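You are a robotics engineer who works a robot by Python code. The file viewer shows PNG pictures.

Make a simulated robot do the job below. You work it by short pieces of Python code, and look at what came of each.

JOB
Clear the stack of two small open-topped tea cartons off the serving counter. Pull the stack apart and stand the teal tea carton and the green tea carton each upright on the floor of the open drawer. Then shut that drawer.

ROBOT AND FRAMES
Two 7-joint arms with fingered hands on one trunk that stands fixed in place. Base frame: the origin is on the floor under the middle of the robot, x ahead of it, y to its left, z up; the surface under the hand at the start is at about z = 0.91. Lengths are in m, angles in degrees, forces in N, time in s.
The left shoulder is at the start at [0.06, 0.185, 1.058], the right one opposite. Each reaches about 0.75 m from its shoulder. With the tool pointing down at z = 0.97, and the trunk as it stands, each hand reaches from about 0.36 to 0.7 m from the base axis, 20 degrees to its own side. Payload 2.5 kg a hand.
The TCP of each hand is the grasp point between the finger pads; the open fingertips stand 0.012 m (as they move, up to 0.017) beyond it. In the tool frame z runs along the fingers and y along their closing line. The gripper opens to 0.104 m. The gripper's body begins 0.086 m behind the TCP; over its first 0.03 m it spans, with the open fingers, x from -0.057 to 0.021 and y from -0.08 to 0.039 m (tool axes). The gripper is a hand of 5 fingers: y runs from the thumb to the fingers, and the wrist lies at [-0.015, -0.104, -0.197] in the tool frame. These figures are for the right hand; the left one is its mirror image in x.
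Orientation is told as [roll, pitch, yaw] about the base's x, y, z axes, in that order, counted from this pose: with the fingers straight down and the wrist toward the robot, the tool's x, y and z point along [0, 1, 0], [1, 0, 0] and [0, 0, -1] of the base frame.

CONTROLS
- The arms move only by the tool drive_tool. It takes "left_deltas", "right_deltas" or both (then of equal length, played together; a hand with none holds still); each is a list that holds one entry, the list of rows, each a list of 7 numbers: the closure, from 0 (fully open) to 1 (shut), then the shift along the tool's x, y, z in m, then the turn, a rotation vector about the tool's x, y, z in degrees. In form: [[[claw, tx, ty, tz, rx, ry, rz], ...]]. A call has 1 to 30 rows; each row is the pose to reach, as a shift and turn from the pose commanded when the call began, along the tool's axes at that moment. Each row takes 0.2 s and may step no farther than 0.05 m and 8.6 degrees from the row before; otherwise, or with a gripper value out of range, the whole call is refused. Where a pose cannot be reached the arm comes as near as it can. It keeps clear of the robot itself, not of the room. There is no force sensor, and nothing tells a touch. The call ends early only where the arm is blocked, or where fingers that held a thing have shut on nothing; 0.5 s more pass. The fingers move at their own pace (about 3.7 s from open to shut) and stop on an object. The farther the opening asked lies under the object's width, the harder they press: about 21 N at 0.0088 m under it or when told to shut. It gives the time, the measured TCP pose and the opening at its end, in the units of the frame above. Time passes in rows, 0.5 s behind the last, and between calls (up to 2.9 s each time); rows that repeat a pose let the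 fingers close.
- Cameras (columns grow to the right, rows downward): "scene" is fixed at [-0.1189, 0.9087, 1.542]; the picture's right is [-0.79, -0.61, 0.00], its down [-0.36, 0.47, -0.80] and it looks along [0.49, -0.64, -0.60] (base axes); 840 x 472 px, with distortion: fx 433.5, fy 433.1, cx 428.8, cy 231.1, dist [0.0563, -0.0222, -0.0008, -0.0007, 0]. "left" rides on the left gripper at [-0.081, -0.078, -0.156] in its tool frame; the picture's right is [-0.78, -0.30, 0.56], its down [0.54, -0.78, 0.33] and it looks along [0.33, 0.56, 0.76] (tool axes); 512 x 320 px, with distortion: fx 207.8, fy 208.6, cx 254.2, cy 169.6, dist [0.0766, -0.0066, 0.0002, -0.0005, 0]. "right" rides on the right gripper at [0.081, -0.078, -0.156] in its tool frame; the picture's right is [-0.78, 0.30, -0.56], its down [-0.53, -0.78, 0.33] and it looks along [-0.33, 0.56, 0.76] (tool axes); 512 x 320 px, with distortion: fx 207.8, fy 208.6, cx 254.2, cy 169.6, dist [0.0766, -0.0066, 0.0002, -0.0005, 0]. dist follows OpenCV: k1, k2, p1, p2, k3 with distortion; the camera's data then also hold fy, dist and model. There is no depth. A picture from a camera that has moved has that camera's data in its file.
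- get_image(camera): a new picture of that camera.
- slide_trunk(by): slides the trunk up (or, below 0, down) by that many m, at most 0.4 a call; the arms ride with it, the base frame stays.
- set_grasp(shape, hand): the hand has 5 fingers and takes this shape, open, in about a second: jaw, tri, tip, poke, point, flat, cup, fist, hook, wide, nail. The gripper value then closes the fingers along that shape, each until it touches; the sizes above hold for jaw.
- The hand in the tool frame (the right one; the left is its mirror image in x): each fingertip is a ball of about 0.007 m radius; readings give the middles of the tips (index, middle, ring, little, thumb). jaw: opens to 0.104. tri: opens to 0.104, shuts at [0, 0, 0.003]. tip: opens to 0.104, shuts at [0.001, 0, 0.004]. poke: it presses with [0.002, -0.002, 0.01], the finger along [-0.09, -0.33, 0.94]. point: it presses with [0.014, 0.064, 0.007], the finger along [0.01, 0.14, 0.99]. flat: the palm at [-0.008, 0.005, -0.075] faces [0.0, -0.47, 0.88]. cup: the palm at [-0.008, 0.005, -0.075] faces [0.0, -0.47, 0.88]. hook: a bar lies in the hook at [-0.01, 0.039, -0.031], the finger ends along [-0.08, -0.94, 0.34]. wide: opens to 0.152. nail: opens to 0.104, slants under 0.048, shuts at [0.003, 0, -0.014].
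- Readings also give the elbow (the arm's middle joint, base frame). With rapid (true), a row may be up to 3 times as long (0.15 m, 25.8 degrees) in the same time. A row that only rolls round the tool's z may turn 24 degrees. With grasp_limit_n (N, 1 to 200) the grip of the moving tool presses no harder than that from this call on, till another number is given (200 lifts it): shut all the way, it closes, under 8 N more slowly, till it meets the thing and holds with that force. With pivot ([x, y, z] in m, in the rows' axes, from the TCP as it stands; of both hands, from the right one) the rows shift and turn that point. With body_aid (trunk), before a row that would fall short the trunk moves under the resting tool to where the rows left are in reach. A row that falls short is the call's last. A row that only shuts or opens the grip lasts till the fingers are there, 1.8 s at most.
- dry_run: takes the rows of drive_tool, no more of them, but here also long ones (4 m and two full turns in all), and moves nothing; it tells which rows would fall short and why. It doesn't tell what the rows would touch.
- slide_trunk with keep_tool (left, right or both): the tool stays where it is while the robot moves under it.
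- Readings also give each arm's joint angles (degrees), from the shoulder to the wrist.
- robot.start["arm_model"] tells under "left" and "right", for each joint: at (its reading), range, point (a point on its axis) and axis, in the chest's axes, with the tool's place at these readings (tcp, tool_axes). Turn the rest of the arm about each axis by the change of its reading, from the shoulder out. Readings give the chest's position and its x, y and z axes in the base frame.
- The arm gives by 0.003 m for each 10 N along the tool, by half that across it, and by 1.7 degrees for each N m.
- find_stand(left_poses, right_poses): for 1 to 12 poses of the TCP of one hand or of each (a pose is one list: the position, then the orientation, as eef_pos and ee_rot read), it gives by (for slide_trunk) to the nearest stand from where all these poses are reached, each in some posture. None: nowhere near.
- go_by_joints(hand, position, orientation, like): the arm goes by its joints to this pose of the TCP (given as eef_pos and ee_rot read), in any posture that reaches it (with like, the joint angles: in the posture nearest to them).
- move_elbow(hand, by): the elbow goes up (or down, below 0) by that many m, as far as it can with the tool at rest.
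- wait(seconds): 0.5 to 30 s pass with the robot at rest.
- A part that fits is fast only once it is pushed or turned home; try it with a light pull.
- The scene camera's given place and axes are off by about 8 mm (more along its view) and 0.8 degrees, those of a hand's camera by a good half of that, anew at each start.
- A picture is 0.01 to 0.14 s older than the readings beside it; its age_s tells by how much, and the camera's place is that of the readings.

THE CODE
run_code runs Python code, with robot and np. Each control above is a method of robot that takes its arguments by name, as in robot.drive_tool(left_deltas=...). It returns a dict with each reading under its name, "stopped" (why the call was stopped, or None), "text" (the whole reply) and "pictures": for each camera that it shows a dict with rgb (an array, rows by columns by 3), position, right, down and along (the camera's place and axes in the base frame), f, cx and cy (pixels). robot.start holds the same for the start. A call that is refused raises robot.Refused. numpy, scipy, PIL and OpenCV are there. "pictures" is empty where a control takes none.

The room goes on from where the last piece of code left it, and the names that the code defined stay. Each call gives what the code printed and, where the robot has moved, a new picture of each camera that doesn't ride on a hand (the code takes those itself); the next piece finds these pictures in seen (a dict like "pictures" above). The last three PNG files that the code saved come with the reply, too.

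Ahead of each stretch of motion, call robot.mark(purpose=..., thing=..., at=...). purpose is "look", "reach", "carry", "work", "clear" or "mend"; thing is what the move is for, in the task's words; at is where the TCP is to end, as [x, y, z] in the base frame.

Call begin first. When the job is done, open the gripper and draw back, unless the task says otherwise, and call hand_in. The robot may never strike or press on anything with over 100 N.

Request:
begin()

```text
The code runs in /workdir/runs/start0.
t: 0.0
left_eef_pos: [0.337, 0.4281, 1.1997]
left_ee_rot: [-0.1, 0.1, 0.1]
left_gripper_width: 0.1035
left_shape: jaw
left_fingertips: [[-0.0061, 0.0581, 0.0032], [0.0105, 0.0592, 0.0037], [0.0277, 0.0601, -0.0004], [0.0429, 0.0573, -0.0193], [-0.0001, -0.0596, 0.0025]]
left_joint angles: [8.7, 123.3, 28.6, 68.1, 118.4, -96.9, -4.0]
left_elbow: [0.0528, 0.4042, 1.2136]
right_eef_pos: [0.3814, 0.0273, 1.2077]
right_ee_rot: [-0.2, 0.2, 0.0]
right_gripper_width: 0.1038
right_shape: jaw
right_fingertips: [[0.0062, 0.0583, 0.003], [-0.0107, 0.058, 0.0041], [-0.0279, 0.0589, -0.0003], [-0.0424, 0.0567, -0.0188], [0.0001, -0.0589, 0.0017]]
right_joint angles: [138.4, 7.2, -73.9, 70.5, -84.8, 110.1, -114.1]
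right_elbow: [0.2362, -0.2011, 1.2613]
trunk travel left (down, up): [-0.613, 0.237]
chest position: [0.0025, 0.0033, 1.0582]
chest axes: [[1.0, 0.0, -0.0025], [0.0, 1.0, -0.0021], [0.0025, 0.0021, 1.0]]
at 0 s; pictures: scene
```

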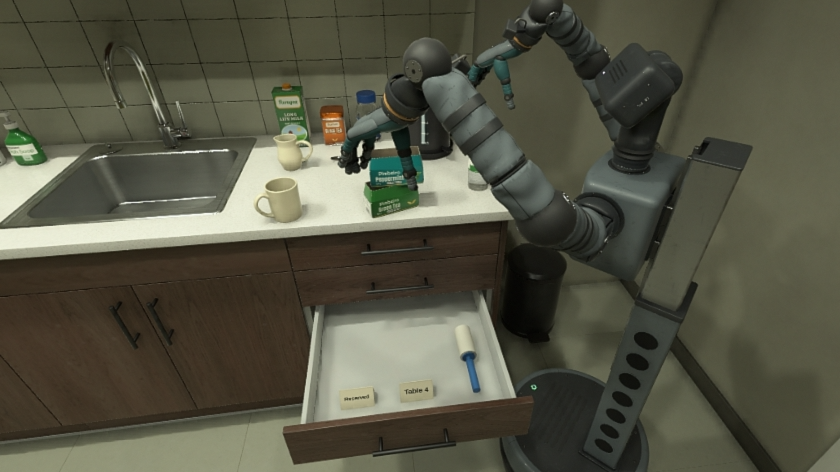

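```python
from PIL import Image
import cv2, json
print(robot.start.keys())
print(robot.start['arm_model'])
P={}
for c in ['scene','left','right']:
    r=robot.get_image(camera=c)
    p=r['pictures'][c]; P[c]=p
    print(c,{k:v for k,v in p.items() if k!='rgb'})
    im=Image.fromarray(p['rgb']); im=im.resize((im.width*2,im.height*2),Image.LANCZOS); im.save(c+'.png')
```

```text
dict_keys(['stopped', 'text', 't', 'left_eef_pos', 'left_ee_rot', 'left_gripper_width', 'left_shape', 'left_fingertips', 'left_joint angles', 'left_elbow', 'right_eef_pos', 'right_ee_rot', 'right_gripper_width', 'right_shape', 'right_fingertips', 'right_joint angles', 'right_elbow', 'trunk travel left (down, up)', 'chest position', 'chest axes', 'pictures', 'arm_model'])
{'left': {'at': [8.71, 123.29, 28.6, 68.08, 118.36, -96.88, -4.0], 'range': [[-66.0, 170.0], [-23.0, 147.0], [-147.0, 147.0], [2.0, 144.0], [-164.0, 164.0], [-115.0, 115.0], [-172.0, 172.0]], 'point': [[0.0573, 0.1226, 0.0004], [0.0573, 0.1828, 0.0005], [0.0505, 0.2504, 0.0446], [0.0507, 0.4029, 0.158], [0.1015, 0.4258, 0.2208], [0.2257, 0.4374, 0.3413], [0.259, 0.4375, 0.2975]], 'axis': [[0.0, -1.0, -0.0021], [0.9881, -0.0003, 0.154], [0.0845, -0.8348, -0.544], [0.5859, 0.4832, -0.6505], [-0.7161, -0.0669, -0.6947], [0.0554, -0.9977, 0.039], [-0.605, -0.0025, 0.7962]], 'slides': [False, False, False, False, False, False, False], 'tcp': [0.3309, 0.423, 0.1444], 'tool_axes': [[0.0001, 1.0, 0.0032], [1.0, -0.0001, 0.004], [0.004, 0.0032, -1.0]]}, 'right': {'at': [138.42, 7.21, -73.86, 70.55, -84.78, 110.1, -114.07], 'range': [[-66.0, 170.0], [-23.0, 147.0], [-147.0, 147.0], [2.0, 144.0], [-164.0, 164.0], [-115.0, 115.0], [-172.0, 172.0]], 'point': [[0.0573, -0.127, -0.0002], [0.0573, -0.1872, -0.0003], [0.1105, -0.1975, 0.0599], [0.232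, -0.2025, 0.206], [0.2532, -0.1414, 0.2596], [0.2701, 0.007, 0.3478], [0.3034, 0.0071, 0.304]], 'axis': [[0.0, -1.0, -0.0021], [0.7497, 0.0014, -0.6618], [0.6566, -0.1271, 0.7435], [-0.7432, -0.2771, 0.609], [0.0973, 0.8557, 0.5082], [-0.7268, 0.41, -0.551], [0.605, 0.0024, -0.7962]], 'slides': [False, False, False, False, False, False, False], 'tcp': [0.3753, 0.0226, 0.151], 'tool_axes': [[0.0004, 1.0, 0.0033], [1.0, -0.0004, 0.004], [0.004, 0.0033, -1.0]]}}
scene {'position': array([-0.1189,  0.9087,  1.542 ]), 'right': array([-0.7921, -0.6104,  0.    ]), 'down': array([-0.3645,  0.473 , -0.8021]), 'along': array([ 0.4896, -0.6354, -0.5972]), 'f': 433.5, 'cx': 428.8, 'cy': 231.1, 'fy': 433.1, 'dist': array([ 0.0563, -0.0222, -0.0008, -0.0007,  0.    ]), 'model': 'radial', 'age_s': 0.028}
left {'position': array([0.2591, 0.3471, 1.3536]), 'right': array([-0.297 , -0.7767, -0.5555]), 'down': array([-0.7773,  0.5345, -0.3317]), 'along': array([ 0.5545,  0.3334, -0.7624]), 'f': 207.8, 'cx': 254.2, 'cy': 169.6, 'fy': 208.6, 'dist': array([ 0.0766, -0.0066,  0.0002, -0.0005,  0.    ]), 'model': 'radial', 'age_s': 0.038}
right {'position': array([0.305 , 0.1096, 1.3624]), 'right': array([ 0.2971, -0.775 ,  0.5578]), 'down': array([-0.7764, -0.5361, -0.3314]), 'along': array([ 0.556 , -0.3345, -0.7609]), 'f': 207.8, 'cx': 254.2, 'cy': 169.6, 'fy': 208.6, 'dist': array([ 0.0766, -0.0066,  0.0002, -0.0005,  0.    ]), 'model': 'radial', 'age_s': 0.038}
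at 0 s; pictures: scene.png, left.png, right.png
```

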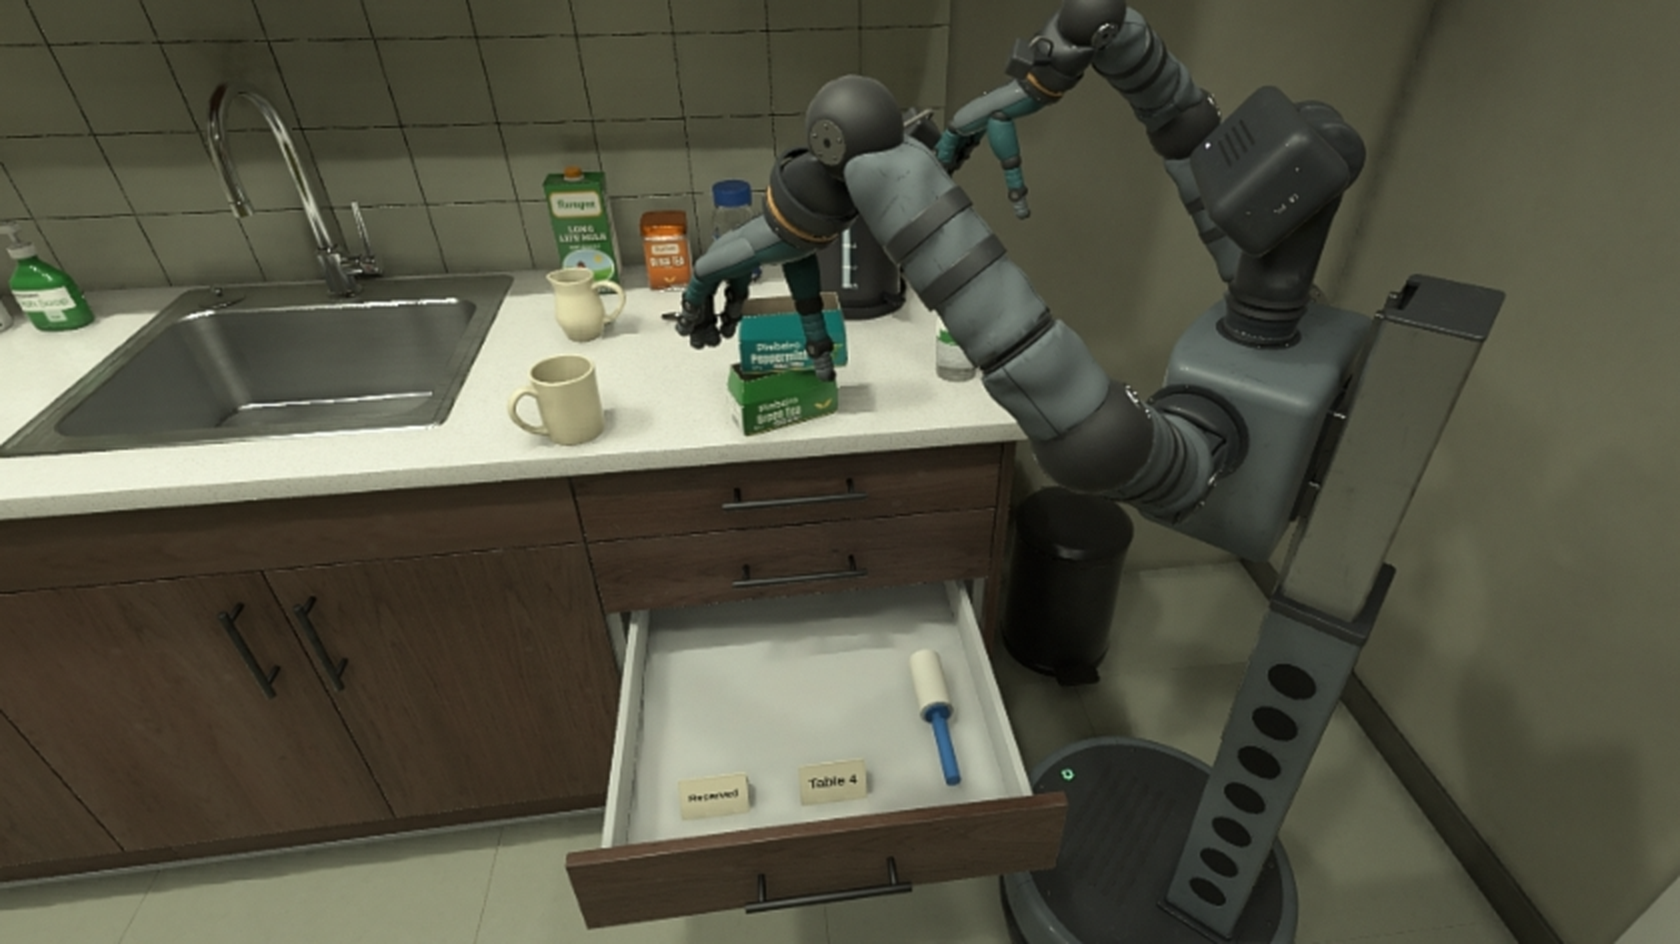

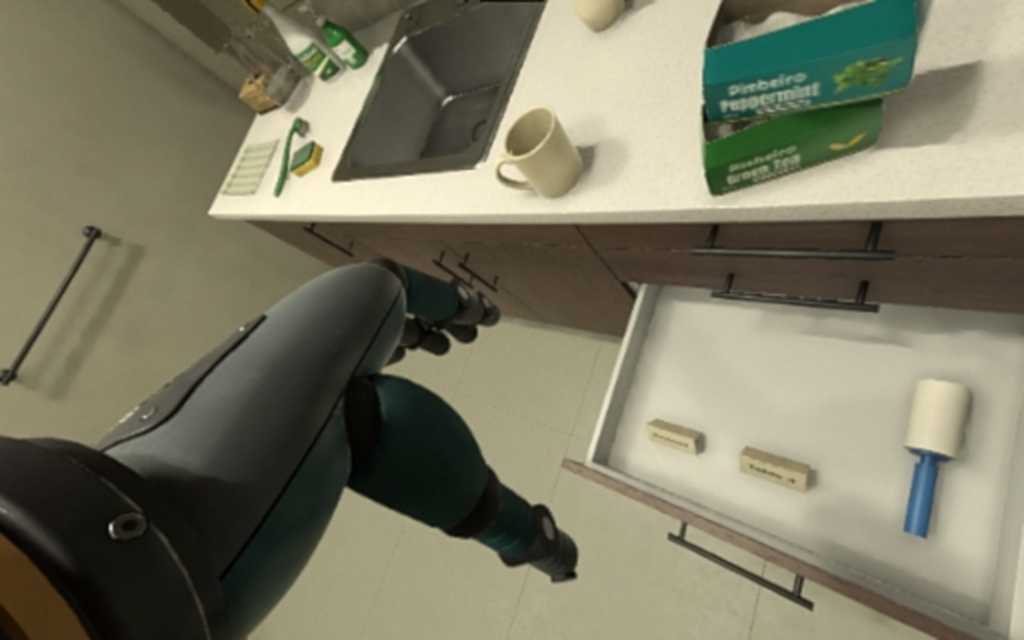

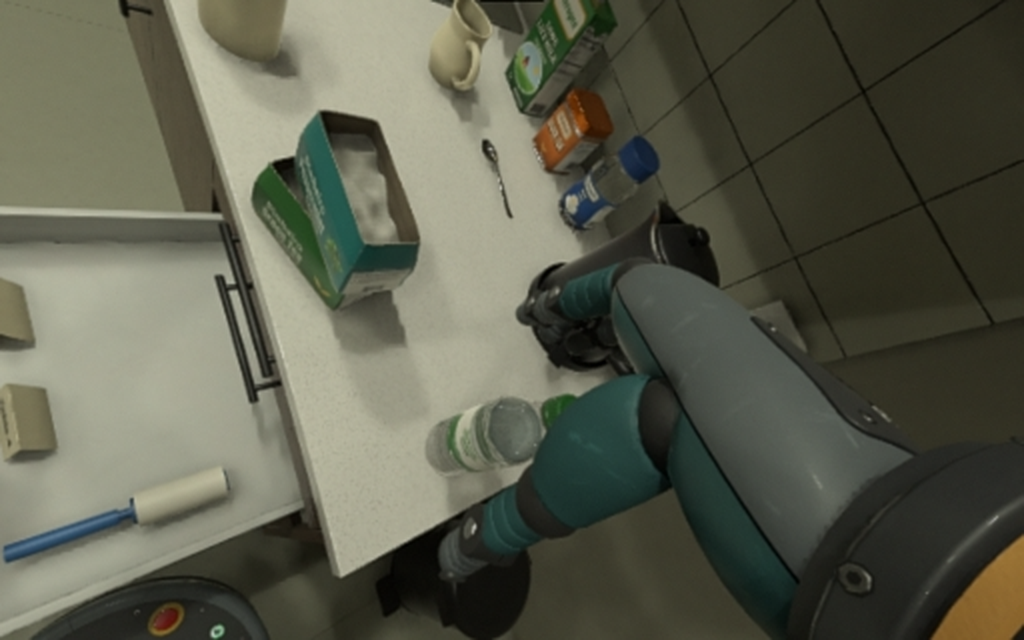

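```python
def ray(p,u,v):
    K=np.array([[p['f'],0,p['cx']],[0,p['fy'],p['cy']],[0,0,1]])
    x=cv2.undistortPointsIter(np.array([[[u,v]]],float),K,np.array(p['dist'],float),None,None,(3,100,1e-9))[0,0]
    d=x[0]*np.array(p['right'])+x[1]*np.array(p['down'])+np.array(p['along'])
    return np.array(p['position']),d/np.linalg.norm(d)
def onz(p,u,v,z):
    o,d=ray(p,u,v); return o+d*(z-o[2])/d[2]
def proj(p,X):
    X=np.atleast_2d(np.array(X,float))
    R=np.array([p['right'],p['down'],p['along']])
    K=np.array([[p['f'],0,p['cx']],[0,p['fy'],p['cy']],[0,0,1]])
    Xc=(X-np.array(p['position']))@R.T
    uv,_=cv2.projectPoints(Xc,np.zeros(3),np.zeros(3),K,np.array(p['dist'],float))
    return uv[:,0]
def tri(*obs):
    A=np.zeros((3,3));b=np.zeros(3);rs=[]
    for p,u,v in obs:
        o,d=ray(p,u,v);M=np.eye(3)-np.outer(d,d);A+=M;b+=M@o;rs.append((o,M))
    X=np.linalg.solve(A,b)
    return X.round(4),[round(float(np.linalg.norm(M@(X-o))),4) for o,M in rs]
from PIL import ImageDraw
def crop(p,x0,y0,x1,y1,name,s=8,step=10,pts=None,segs=None,gain=1.0):
    rgb=p['rgb']
    if gain!=1.0: rgb=(255*(rgb/255.)**(1/gain)).astype(np.uint8)
    im=Image.fromarray(rgb).crop((x0,y0,x1,y1)).resize(((x1-x0)*s,(y1-y0)*s),Image.BICUBIC)
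    d=ImageDraw.Draw(im)
    for x in range((x0//step+1)*step,x1,step):
        X=(x-x0+.5)*s; d.line([X,0,X,8],fill='red'); d.text((X-8,10),str(x),fill='red')
        for y in range((y0//step+1)*step,y1,step):
            Y=(y-y0+.5)*s; d.ellipse([X-1,Y-1,X+1,Y+1],fill='red')
    for y in range((y0//step+1)*step,y1,step):
        Y=(y-y0+.5)*s; d.line([0,Y,8,Y],fill='red'); d.text((10,Y-5),str(y),fill='red')
    f=lambda q:((q[0]-x0+.5)*s,(q[1]-y0+.5)*s)
    if pts is not None:
        for q in proj(p,pts):
            X,Y=f(q); d.ellipse([X-3,Y-3,X+3,Y+3],outline='yellow')
    if segs is not None:
        for a,b in segs:
            q=proj(p,np.linspace(a,b,8)); d.line([f(k) for k in q],fill='magenta')
    im.save(name)
np.set_printoptions(precision=4,suppress=True)
crop(P['scene'],345,130,445,230,'a.png',10)
crop(P['left'],335,0,475,110,'b.png',8)
crop(P['right'],115,45,225,165,'c.png',8)
```

```text
at 0 s; pictures: a.png, b.png, c.png
```

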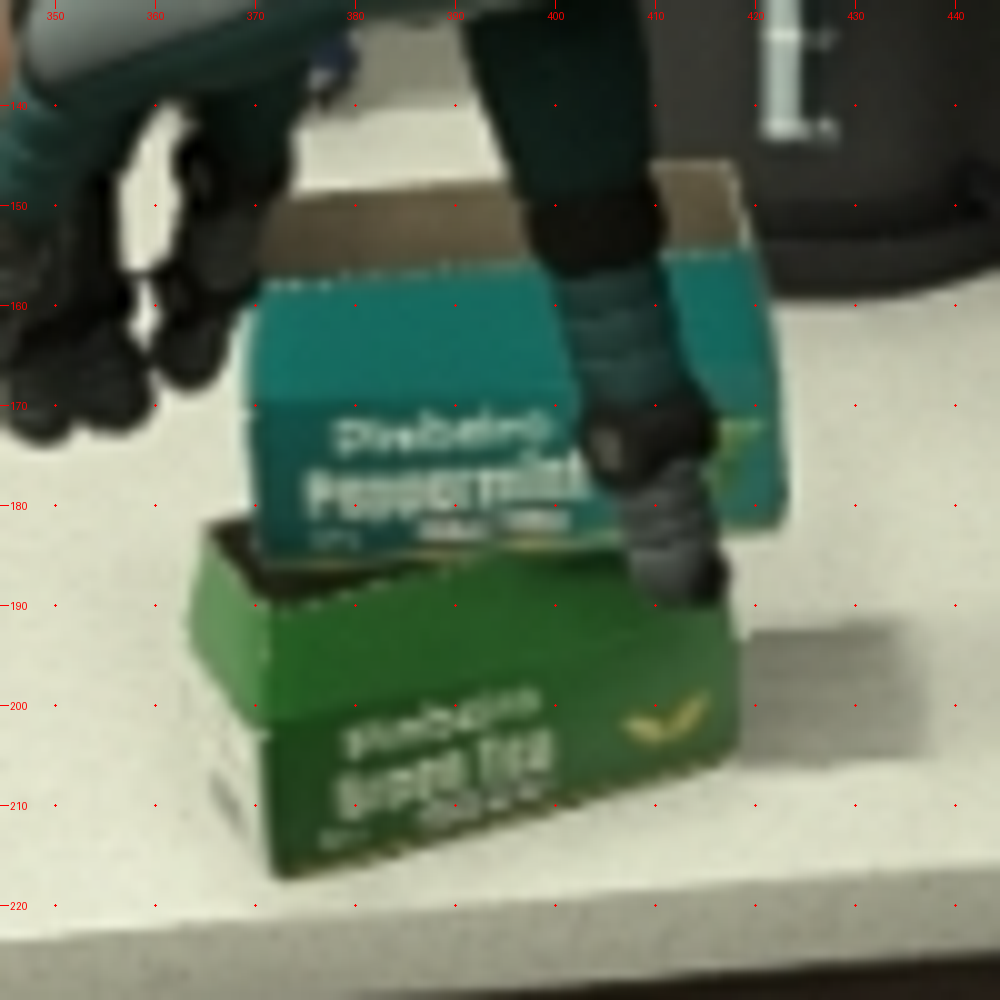

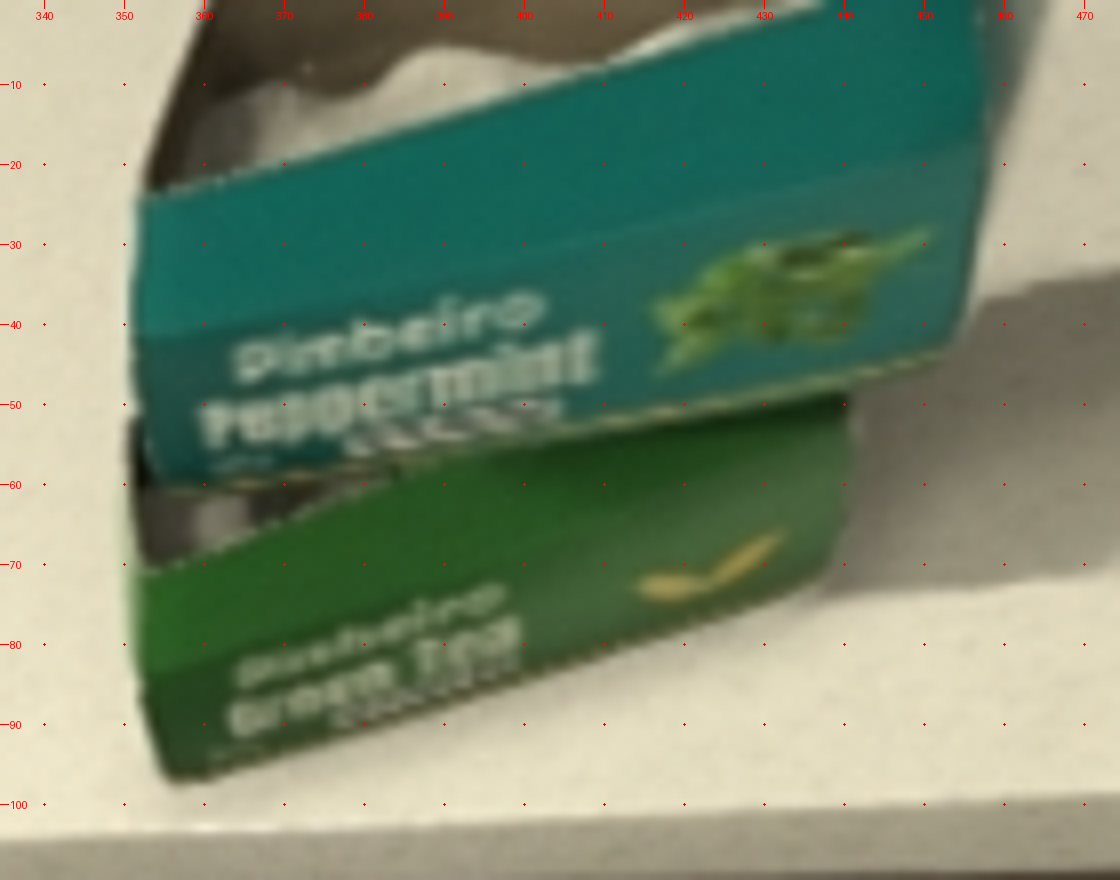

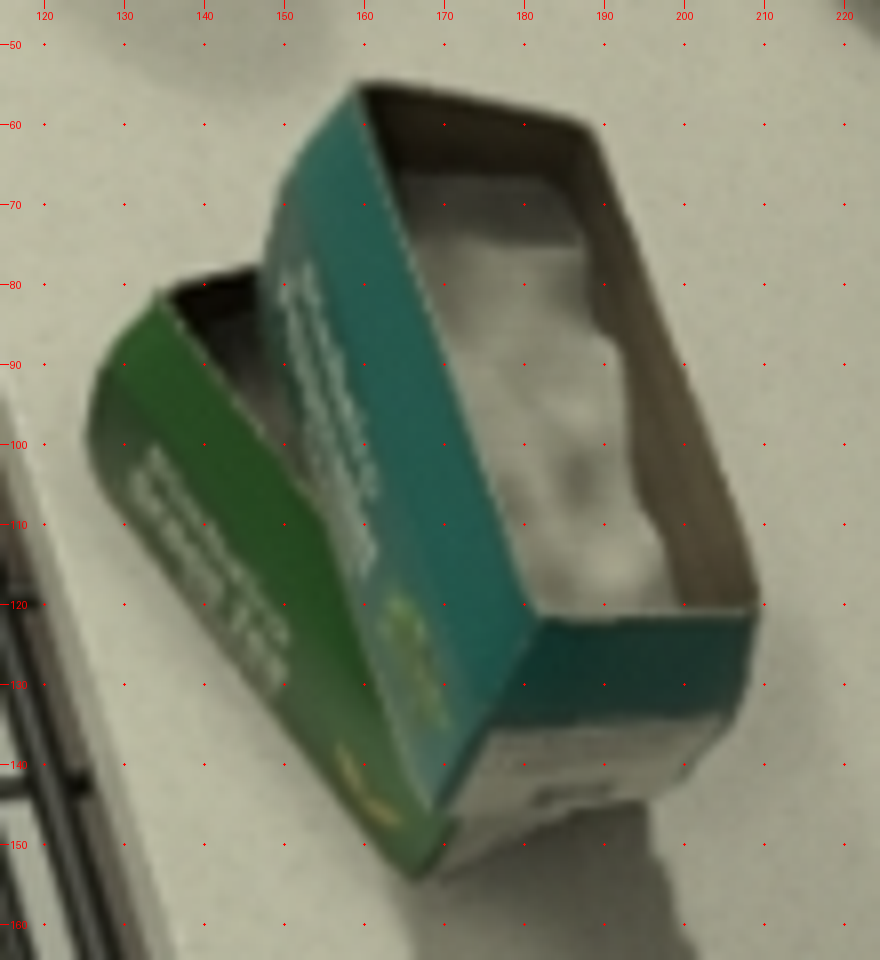

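```python
S,L,Rr=P['scene'],P['left'],P['right']
print('teal top FL',tri((S,370.5,158.3),(L,352,24),(Rr,159,55)))
print('teal top FR',tri((S,419.5,154.3),(Rr,181.7,121.3)))
print('teal top BR',tri((S,417.5,145.7),(Rr,209.5,120.5)))
print('teal mid FL',tri((S,369.2,170),(L,350.8,42),(Rr,149.5,68)))
print('teal mid FR',tri((S,422.5,166),(L,458.3,17),(Rr,174.5,136)))
print('teal bot FL',tri((S,370.5,186.5),(L,353.5,61.3)))
print('teal bot FR',tri((S,423,182.3),(L,454.5,43.5),(Rr,168.3,146.5)))
print('green top FL',tri((S,371.3,189.8),(L,352,71.3),(Rr,134.5,81)))
print('green mid FL',tri((S,371,202),(L,351.8,84),(Rr,127,90)))
print('green bot FL',tri((S,372,217.7),(L,355.5,98),(Rr,127,105)))
print('green bot FR',tri((S,418.3,205.5),(L,437.5,73),(Rr,166,155)))
print('green bot FL',onz(S,372,217.7,.91),onz(L,355.5,98,.91))
print('green bot FR',onz(S,418.3,205.5,.91),onz(L,437.5,73,.91),onz(Rr,166,155,.91))
crop(S,270,220,550,472,'a.png',4,20,gain=1.3)
crop(L,270,90,512,320,'b.png',5,20,gain=1.3)
crop(Rr,0,80,200,320,'c.png',4,20,gain=1.3)
```

```text
teal top FL (array([0.6099, 0.213 , 1.048 ]), [0.0161, 0.0103, 0.0095])
teal top FR (array([0.5236, 0.1267, 1.0419]), [0.0101, 0.0101])
teal top BR (array([0.56  , 0.0899, 1.0422]), [0.0109, 0.0109])
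teal mid FL (array([0.6087, 0.2208, 1.0157]), [0.0132, 0.012, 0.0057])
teal mid FR (array([0.5147, 0.1207, 1.0138]), [0.0118, 0.0102, 0.0071])
teal bot FL (array([0.6316, 0.2056, 0.9452]), [0.0108, 0.0108])
teal bot FR (array([0.5152, 0.1193, 0.9646]), [0.0122, 0.0108, 0.0092])
green top FL (array([0.5955, 0.2358, 0.9683]), [0.0136, 0.0087, 0.0088])
green mid FL (array([0.5927, 0.2437, 0.936 ]), [0.0137, 0.0106, 0.0078])
green bot FL (array([0.5974, 0.2419, 0.8807]), [0.0124, 0.0091, 0.007])
green bot FR (array([0.5387, 0.1159, 0.878 ]), [0.0123, 0.0087, 0.0102])
green bot FL [0.5485 0.2792 0.91  ] [0.5854 0.2428 0.91  ]
green bot FR [0.4907 0.1632 0.91  ] [0.5249 0.1229 0.91  ] [0.531  0.1221 0.91  ]
at 0 s; pictures: a.png, b.png, c.png
```

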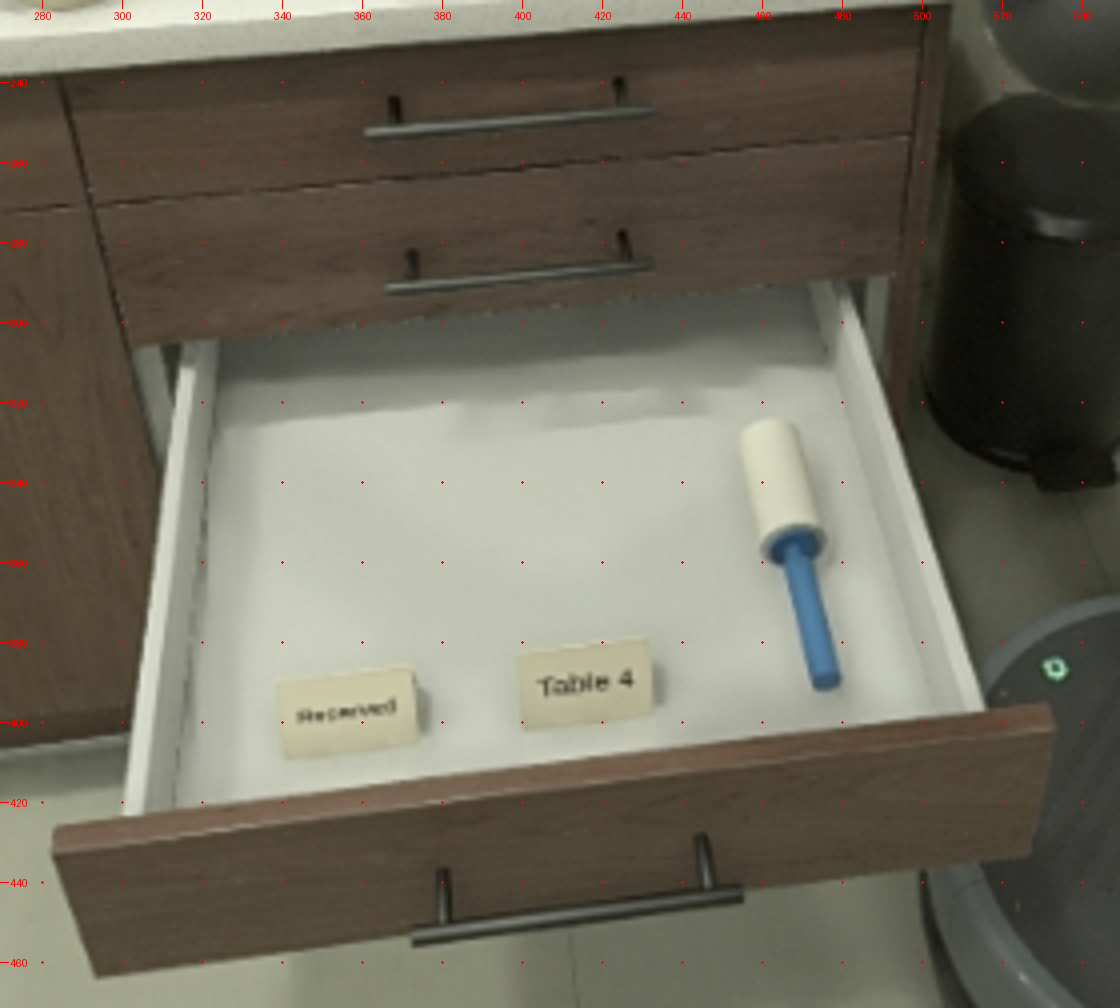

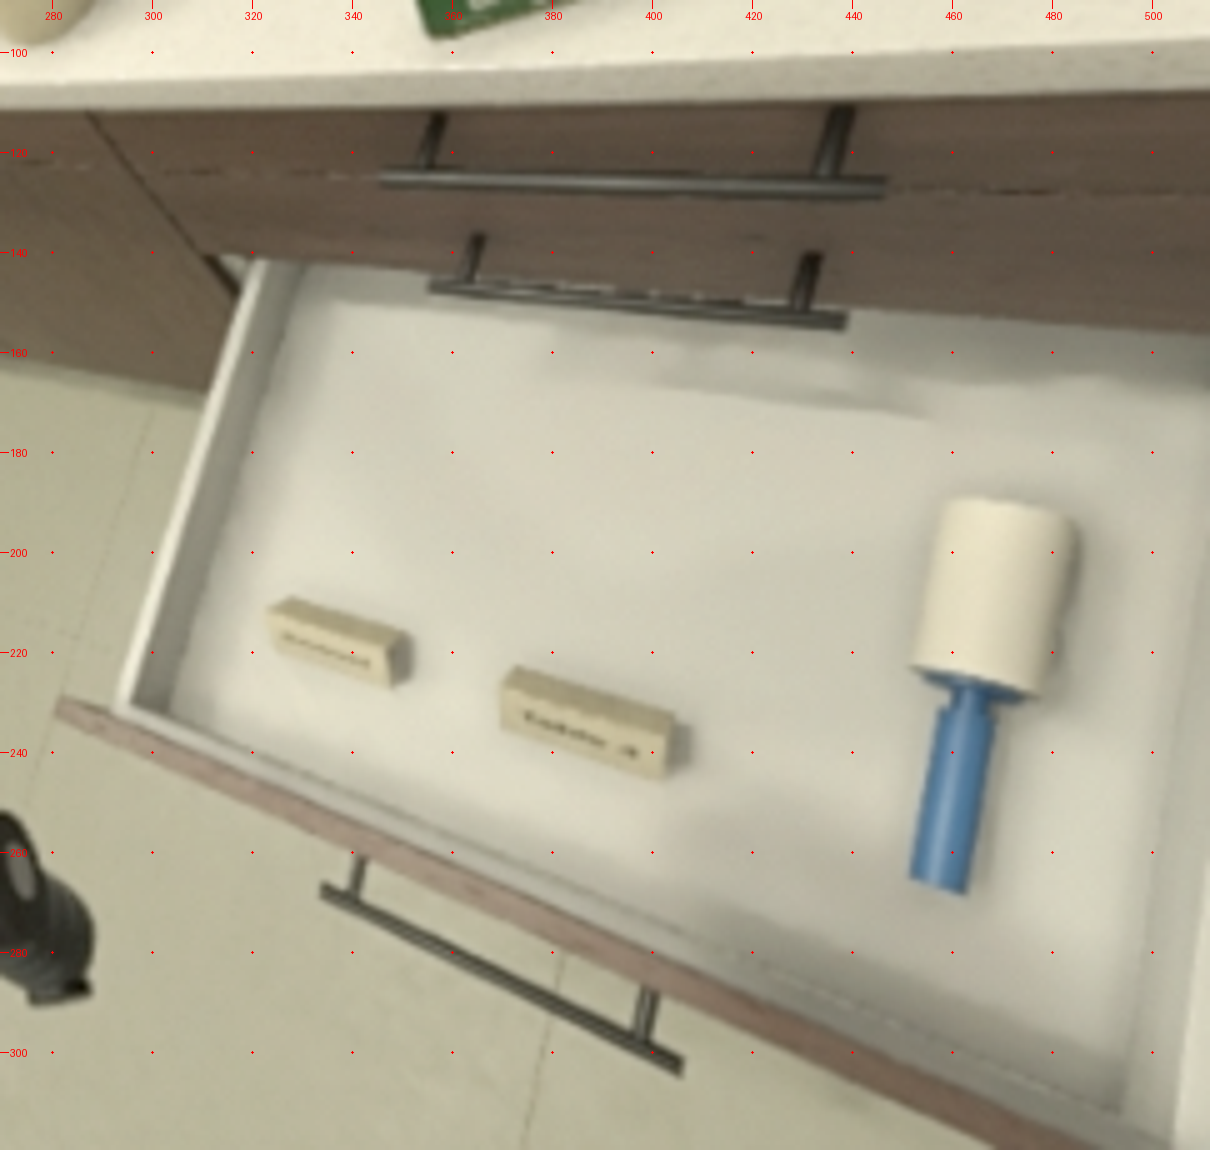

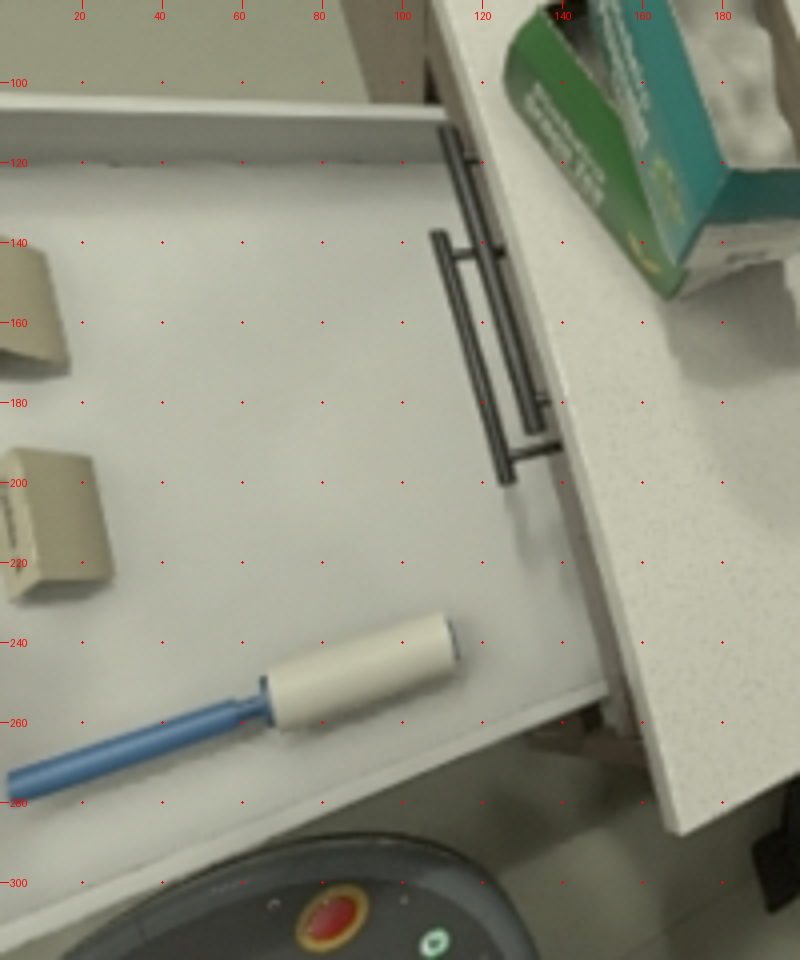

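```python
from scipy.spatial.transform import Rotation as Ro
R0=np.array([[0,1,0],[1,0,0],[0,0,-1.]]).T
def Rof(rpy): return Ro.from_euler('xyz',rpy,degrees=True).as_matrix()@R0
def rpyof(R): return Ro.from_matrix(R@R0.T).as_euler('xyz',degrees=True)
def tips(r,h): return np.array(r[h+'_eef_pos'])+np.array(r[h+'_fingertips'])@Rof(r[h+'_ee_rot']).T
st=robot.start
tl,tr=tips(st,'left'),tips(st,'right')
print(proj(S,tl),proj(S,tr),proj(L,tl),proj(Rr,tr))
crop(S,325,50,535,205,'a.png',6,10,pts=np.vstack([tl,tr]),gain=1.6)
crop(L,185,125,305,305,'b.png',6,10,pts=tl,gain=1.6)
crop(Rr,205,125,325,305,'c.png',6,10,pts=tr,gain=1.6)
```

```text
[[366.3477 151.5959]
 [359.2329 155.093 ]
 [351.4578 156.41  ]
 [344.745  149.8816]
 [416.2279 172.446 ]] [[467.6096  84.3709]
 [471.6199  82.9702]
 [475.3363  79.1403]
 [479.8837  69.8487]
 [512.9786  93.256 ]] [[243.5111 156.8167]
 [231.9662 164.745 ]
 [217.8389 171.3232]
 [195.3725 175.298 ]
 [279.4827 279.7768]] [[264.485  158.7809]
 [275.601  167.952 ]
 [289.9391 174.3654]
 [311.7047 177.7197]
 [229.3778 281.9725]]
at 0 s; pictures: a.png, b.png, c.png
```

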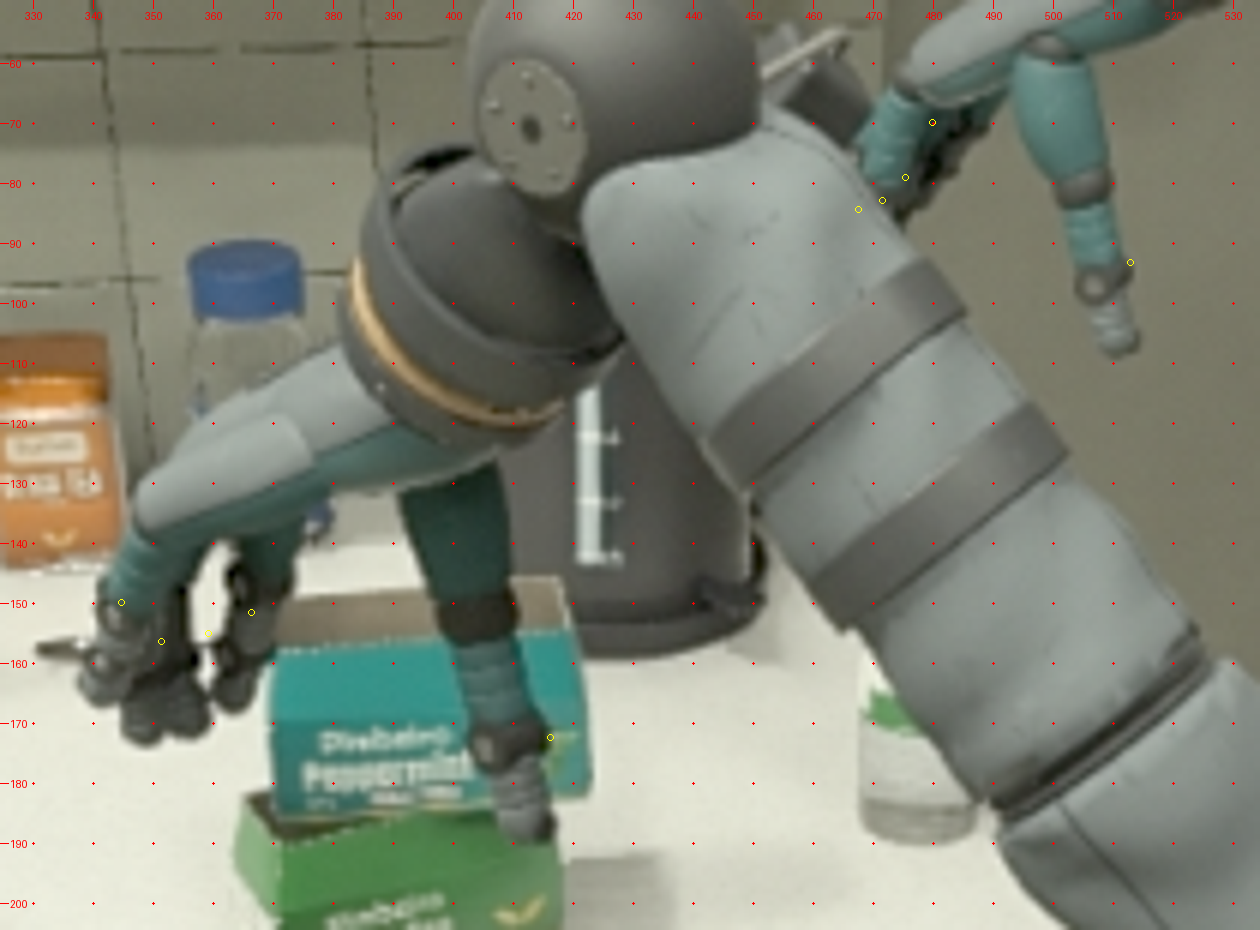

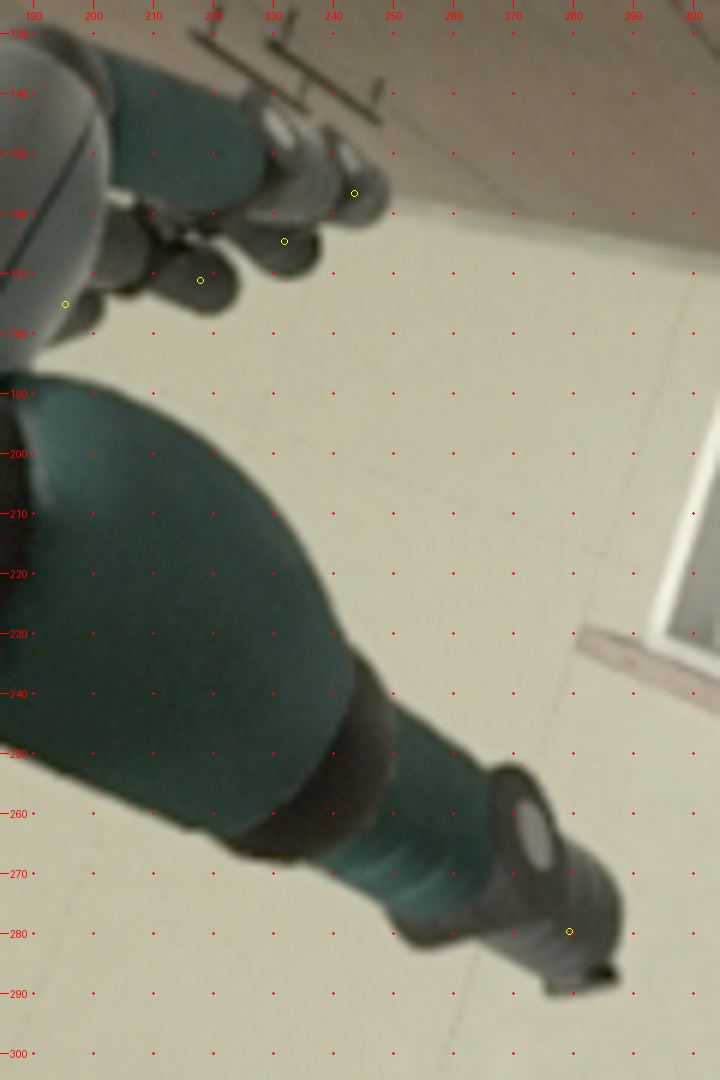

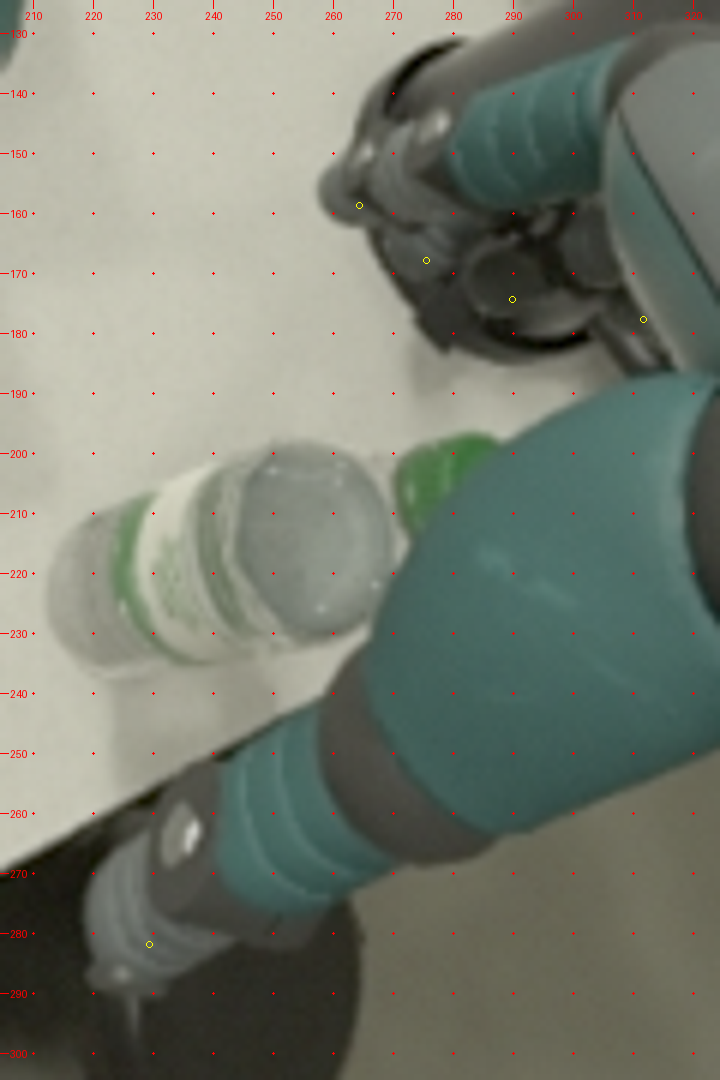

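```python
from scipy.optimize import least_squares
views={'S':('scene',S),'L':('left',L),'R':('right',Rr)}
obs={
'h1l':dict(S=(360.5,252.5),L=(345.5,125),R=(111.3,111)),
'h1r':dict(S=(432.5,247),L=(446.5,127),R=(133.5,187.5)),
'h2l':dict(S=(365.7,291.7),L=(355,146.7),R=(108.7,137)),
'h2r':dict(S=(432.7,285.5),L=(438.8,153.8),R=(126.3,200.5)),
'h3l':dict(S=(372.5,454.3),L=(333.5,267.2)),
'h3r':dict(S=(455,443),L=(406,303)),
'rol':dict(S=(475.7,390),L=(457,266),R=(1.5,276)),
't4l':dict(S=(398.7,383),L=(369.7,226.5),R=(2.5,191.5)),
't4r':dict(S=(431,379),L=(403,236.5),R=(10,224)),
't4br':dict(S=(433,397.3),L=(402.5,245.5),R=(2,229.5)),
'rsl':dict(S=(338.5,389.7),L=(323,211.3)),
'rsr':dict(S=(372.7,385.5),L=(346.5,219)),
'rsbr':dict(S=(373.7,404.7),L=(348,227)),
'dfl':dict(S=(282.7,432.5),L=(280.5,232.3)),
'dflb':dict(S=(282.7,426.3),L=(281.8,228.5)),
'tTFL':dict(S=(370.5,158.3),L=(352,24),R=(159,55)),
'tTFR':dict(S=(419.5,154.3),R=(181.7,121.3)),
'tTBR':dict(S=(417.5,145.7),R=(209.5,120.5)),
'tMFL':dict(S=(369.2,170),L=(350.8,42),R=(149.5,68)),
'tMFR':dict(S=(422.5,166),L=(458.3,17),R=(174.5,136)),
'tBFR':dict(S=(423,182.3),L=(454.5,43.5),R=(168.3,146.5)),
'gTFL':dict(S=(371.3,189.8),L=(352,71.3),R=(134.5,81)),
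'gMFL':dict(S=(371,202),L=(351.8,84),R=(127,90)),
'gBFL':dict(S=(372,217.7),L=(355.5,98),R=(127,105)),
'gBFR':dict(S=(418.3,205.5),L=(437.5,73),R=(166,155)),
}
known=[('S',tl[0],(363.3,165.2),1),('S',tl[1],(356,169.3),1),('S',tl[2],(348.5,170.3),1),('S',tl[3],(341,163.5),1),('S',tl[4],(412.3,186),1),('S',tr[4],(510.7,106),1),
('L',tl[0],(243.7,156.7),1),('L',tl[1],(232.2,165),1),('L',tl[2],(218.5,171),1),('L',tl[4],(279.8,280.5),2),
('R',tr[0],(263.2,156.3),1),('R',tr[1],(274.5,165),1.5),('R',tr[2],(288.3,171),1.5),('R',tr[4],(227,281),2)]
cams=['scene','left','right']
def corr(p,c):
    R=np.array([p['right'],p['down'],p['along']]).T
    U,_,Vt=np.linalg.svd(R);R=U@Vt
    R2=R@Ro.from_rotvec(c[3:]).as_matrix()
    q=dict(p);q['position']=np.array(p['position'])+R@c[:3];q['right'],q['down'],q['along']=R2.T
    return q
def BA(extra=None):
    names=list(obs)
    x0=np.concatenate([np.zeros(18)]+[tri(*[(views[k][1],*uv) for k,uv in obs[n].items()])[0] for n in names])
    def res(x,show=False):
        C={c:x[6*i:6*i+6] for i,c in enumerate(cams)}
        V={k:corr(p,C[c]) for k,(c,p) in views.items()}
        X={n:x[18+3*i:21+3*i] for i,n in enumerate(names)}
        r=[]
        for c in cams:
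            s=1 if c=='scene' else .55
            r+=list(C[c][:3]/(.008*s))+list(C[c][3:]/np.radians(.8*s))
        for n in names:
            for k,uv in obs[n].items():
                e=proj(V[k],X[n])[0]-uv; r+=list(e/.6)
                if show and np.abs(e).max()>1.2: print('  res',n,k,e)
        for k,Q,uv,s in known: r+=list((proj(V[k],Q)[0]-uv)/s)
        for a,b in [('h1l','h1r'),('h2l','h2r'),('h3l','h3r'),('gBFL','gBFR'),('tTFL','tTFR'),('tTFR','tTBR')]: r.append((X[a][2]-X[b][2])/.001)
        for a,b in [('h1l','h2l'),('h1r','h2r')]: r+=list((X[a][:2]-X[b][:2])/.001)
        r+=list(((X['h3l']-X['h3r'])-(X['h2l']-X['h2r']))/.001)
        if extra: r+=extra(X)
        return (C,V,X) if show else np.array(r)
    o=least_squares(res,x0,loss='soft_l1',x_scale=.01)
    return res(o.x,True)
C,V,X=BA()
for c in C: print(c,C[c][:3],np.degrees(C[c][3:]))
for n in X: print(n,X[n])
```

```text
res tMFL R [ 0.7009 -3.1549]
  res gBFL R [-0.0757 -1.4239]
scene [ 0.013  -0.0113  0.0024] [ 0.8609 -0.6344  0.3967]
left [-0.0007 -0.0009 -0.0018] [-0.1999  0.1815  0.0696]
right [ 0.0009  0.0014 -0.0028] [-0.3236  0.1261 -0.1804]
h1l [0.6046 0.2787 0.8051]
h1r [0.4633 0.1369 0.8048]
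h2l [0.6045 0.2789 0.6586]
h2r [0.4634 0.1372 0.6585]
h3l [0.3211 0.5622 0.5117]
h3r [0.18   0.4207 0.5117]
rol [0.2232 0.2593 0.4971]
t4l [0.3886 0.3864 0.5284]
t4r [0.3278 0.3226 0.5264]
t4br [0.3111 0.3376 0.4759]
rsl [0.5049 0.4978 0.5257]
rsr [0.4402 0.4358 0.5293]
rsbr [0.4253 0.4527 0.4763]
dfl [0.4909 0.6728 0.5817]
dflb [0.5033 0.6632 0.5807]
tTFL [0.598  0.2112 1.0678]
tTFR [0.5131 0.1255 1.0685]
tTBR [0.5481 0.0907 1.0689]
tMFL [0.5967 0.2194 1.0374]
tMFR [0.5043 0.1234 1.0365]
tBFR [0.5035 0.1219 0.991 ]
gTFL [0.5844 0.2333 0.9896]
gMFL [0.581  0.2411 0.9595]
gBFL [0.5857 0.2396 0.9064]
gBFR [0.5271 0.1188 0.9065]
at 0 s; pictures: none, as the robot has not moved
```

```python
from scipy.spatial.transform import Slerp
from scipy.interpolate import PchipInterpolator
av=np.array([.7071,.7071,0]); nv=np.array([-.7071,.7071,0]); zv=np.array([0,0,1.])
def W(a,n,z): return a*av+n*nv+z*zv
def AN(p): return np.array([p@av,p@nv,p[2]])
last=robot.start
def pose(h='left'): return np.array(last[h+'_eef_pos']),Rof(last[h+'_ee_rot'])
def torows(path,h='left'):
    p0,Ra=pose(h)
    return [[float(c)]+[float(x) for x in Ra.T@(np.array(p)-p0)]+[float(x) for x in Ro.from_matrix(Ra.T@R).as_rotvec(degrees=True)] for c,p,R in path]
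def dry(wps,h='left'):
    r=robot.dry_run(**{h+'_deltas':[torows([(c,p,Rof(e)) for c,p,e in wps],h)]}); print(r['text']); return r
tc=(X['tTFL']+X['tTBR'])/2; print(tc,AN(tc))
for nm,uv,z in [('counter edge',(350,222.5),.908),('counter edge',(440,216),.908),('rollerhead',(462,330),.50),('rollerhead',(467,355),.50),('floor left',(322,330),.475),('floor left',(313,415),.475),('bottle',(477,184),.908),('mug',(287,214),.908)]:
    q=onz(V['S'],*uv,z); print(nm,q,AN(q))
e=[0,0,-45]
r=dry([(0,[.57,.148,1.115],e),(0,[.57,.148,1.02],e),(0,[.57,.148,1.07],e),(0,W(.66,-.125,1.04),e),(0,W(.67,-.125,.8),e),(0,W(.67,-.125,.505),e),(0,W(.67,-.125,.6),e),(0,W(.55,-.125,1.03),e),(0,[.585,.165,1.03],[0,0,-26]),(0,[.585,.165,.94],[0,0,-26]),(0,W(.5,-.125,.98),e),(0,W(.5,-.125,.505),e)])
print(robot.find_stand(left_poses=[list(W(.67,-.125,.505))+e,list(W(.5,-.125,.505))+e,[.57,.148,1.02]+e])['text'])
```

```text
[0.5731 0.151  1.0683] [ 0.512  -0.2985  1.0683]
counter edge [0.6164 0.2899 0.908 ] [ 0.6408 -0.2309  0.908 ]
counter edge [0.447  0.1246 0.908 ] [ 0.4042 -0.228   0.908 ]
rollerhead [0.371  0.1093 0.5   ] [ 0.3396 -0.1851  0.5   ]
rollerhead [0.3055 0.1793 0.5   ] [ 0.3428 -0.0893  0.5   ]
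floor left [0.7417 0.3622 0.475 ] [ 0.7805 -0.2683  0.475 ]
floor left [0.5338 0.5706 0.475 ] [0.7809 0.0261 0.475 ]
bottle [ 0.4611 -0.0779  0.908 ] [ 0.271  -0.3811  0.908 ]
mug [0.7802 0.3631 0.908 ] [ 0.8084 -0.2949  0.908 ]
left hand would fall short: row 1, 2, 3, 4, 5, 6, 7, 8, 12 (row 1: joint 2 at its end (1 is at the shoulder); short by 0.046 m and 5.0 degrees; another posture of the arm reaches the last pose; with body_aid the robot looks for a place from which the rows are in reach)
left fingertips at the last pose, as now bent (base frame): [[0.478, 0.22, 0.502], [0.491, 0.231, 0.501], [0.504, 0.242, 0.505], [0.512, 0.255, 0.524], [0.4, 0.307, 0.503]]
by: None
at 0 s; pictures: scene
```

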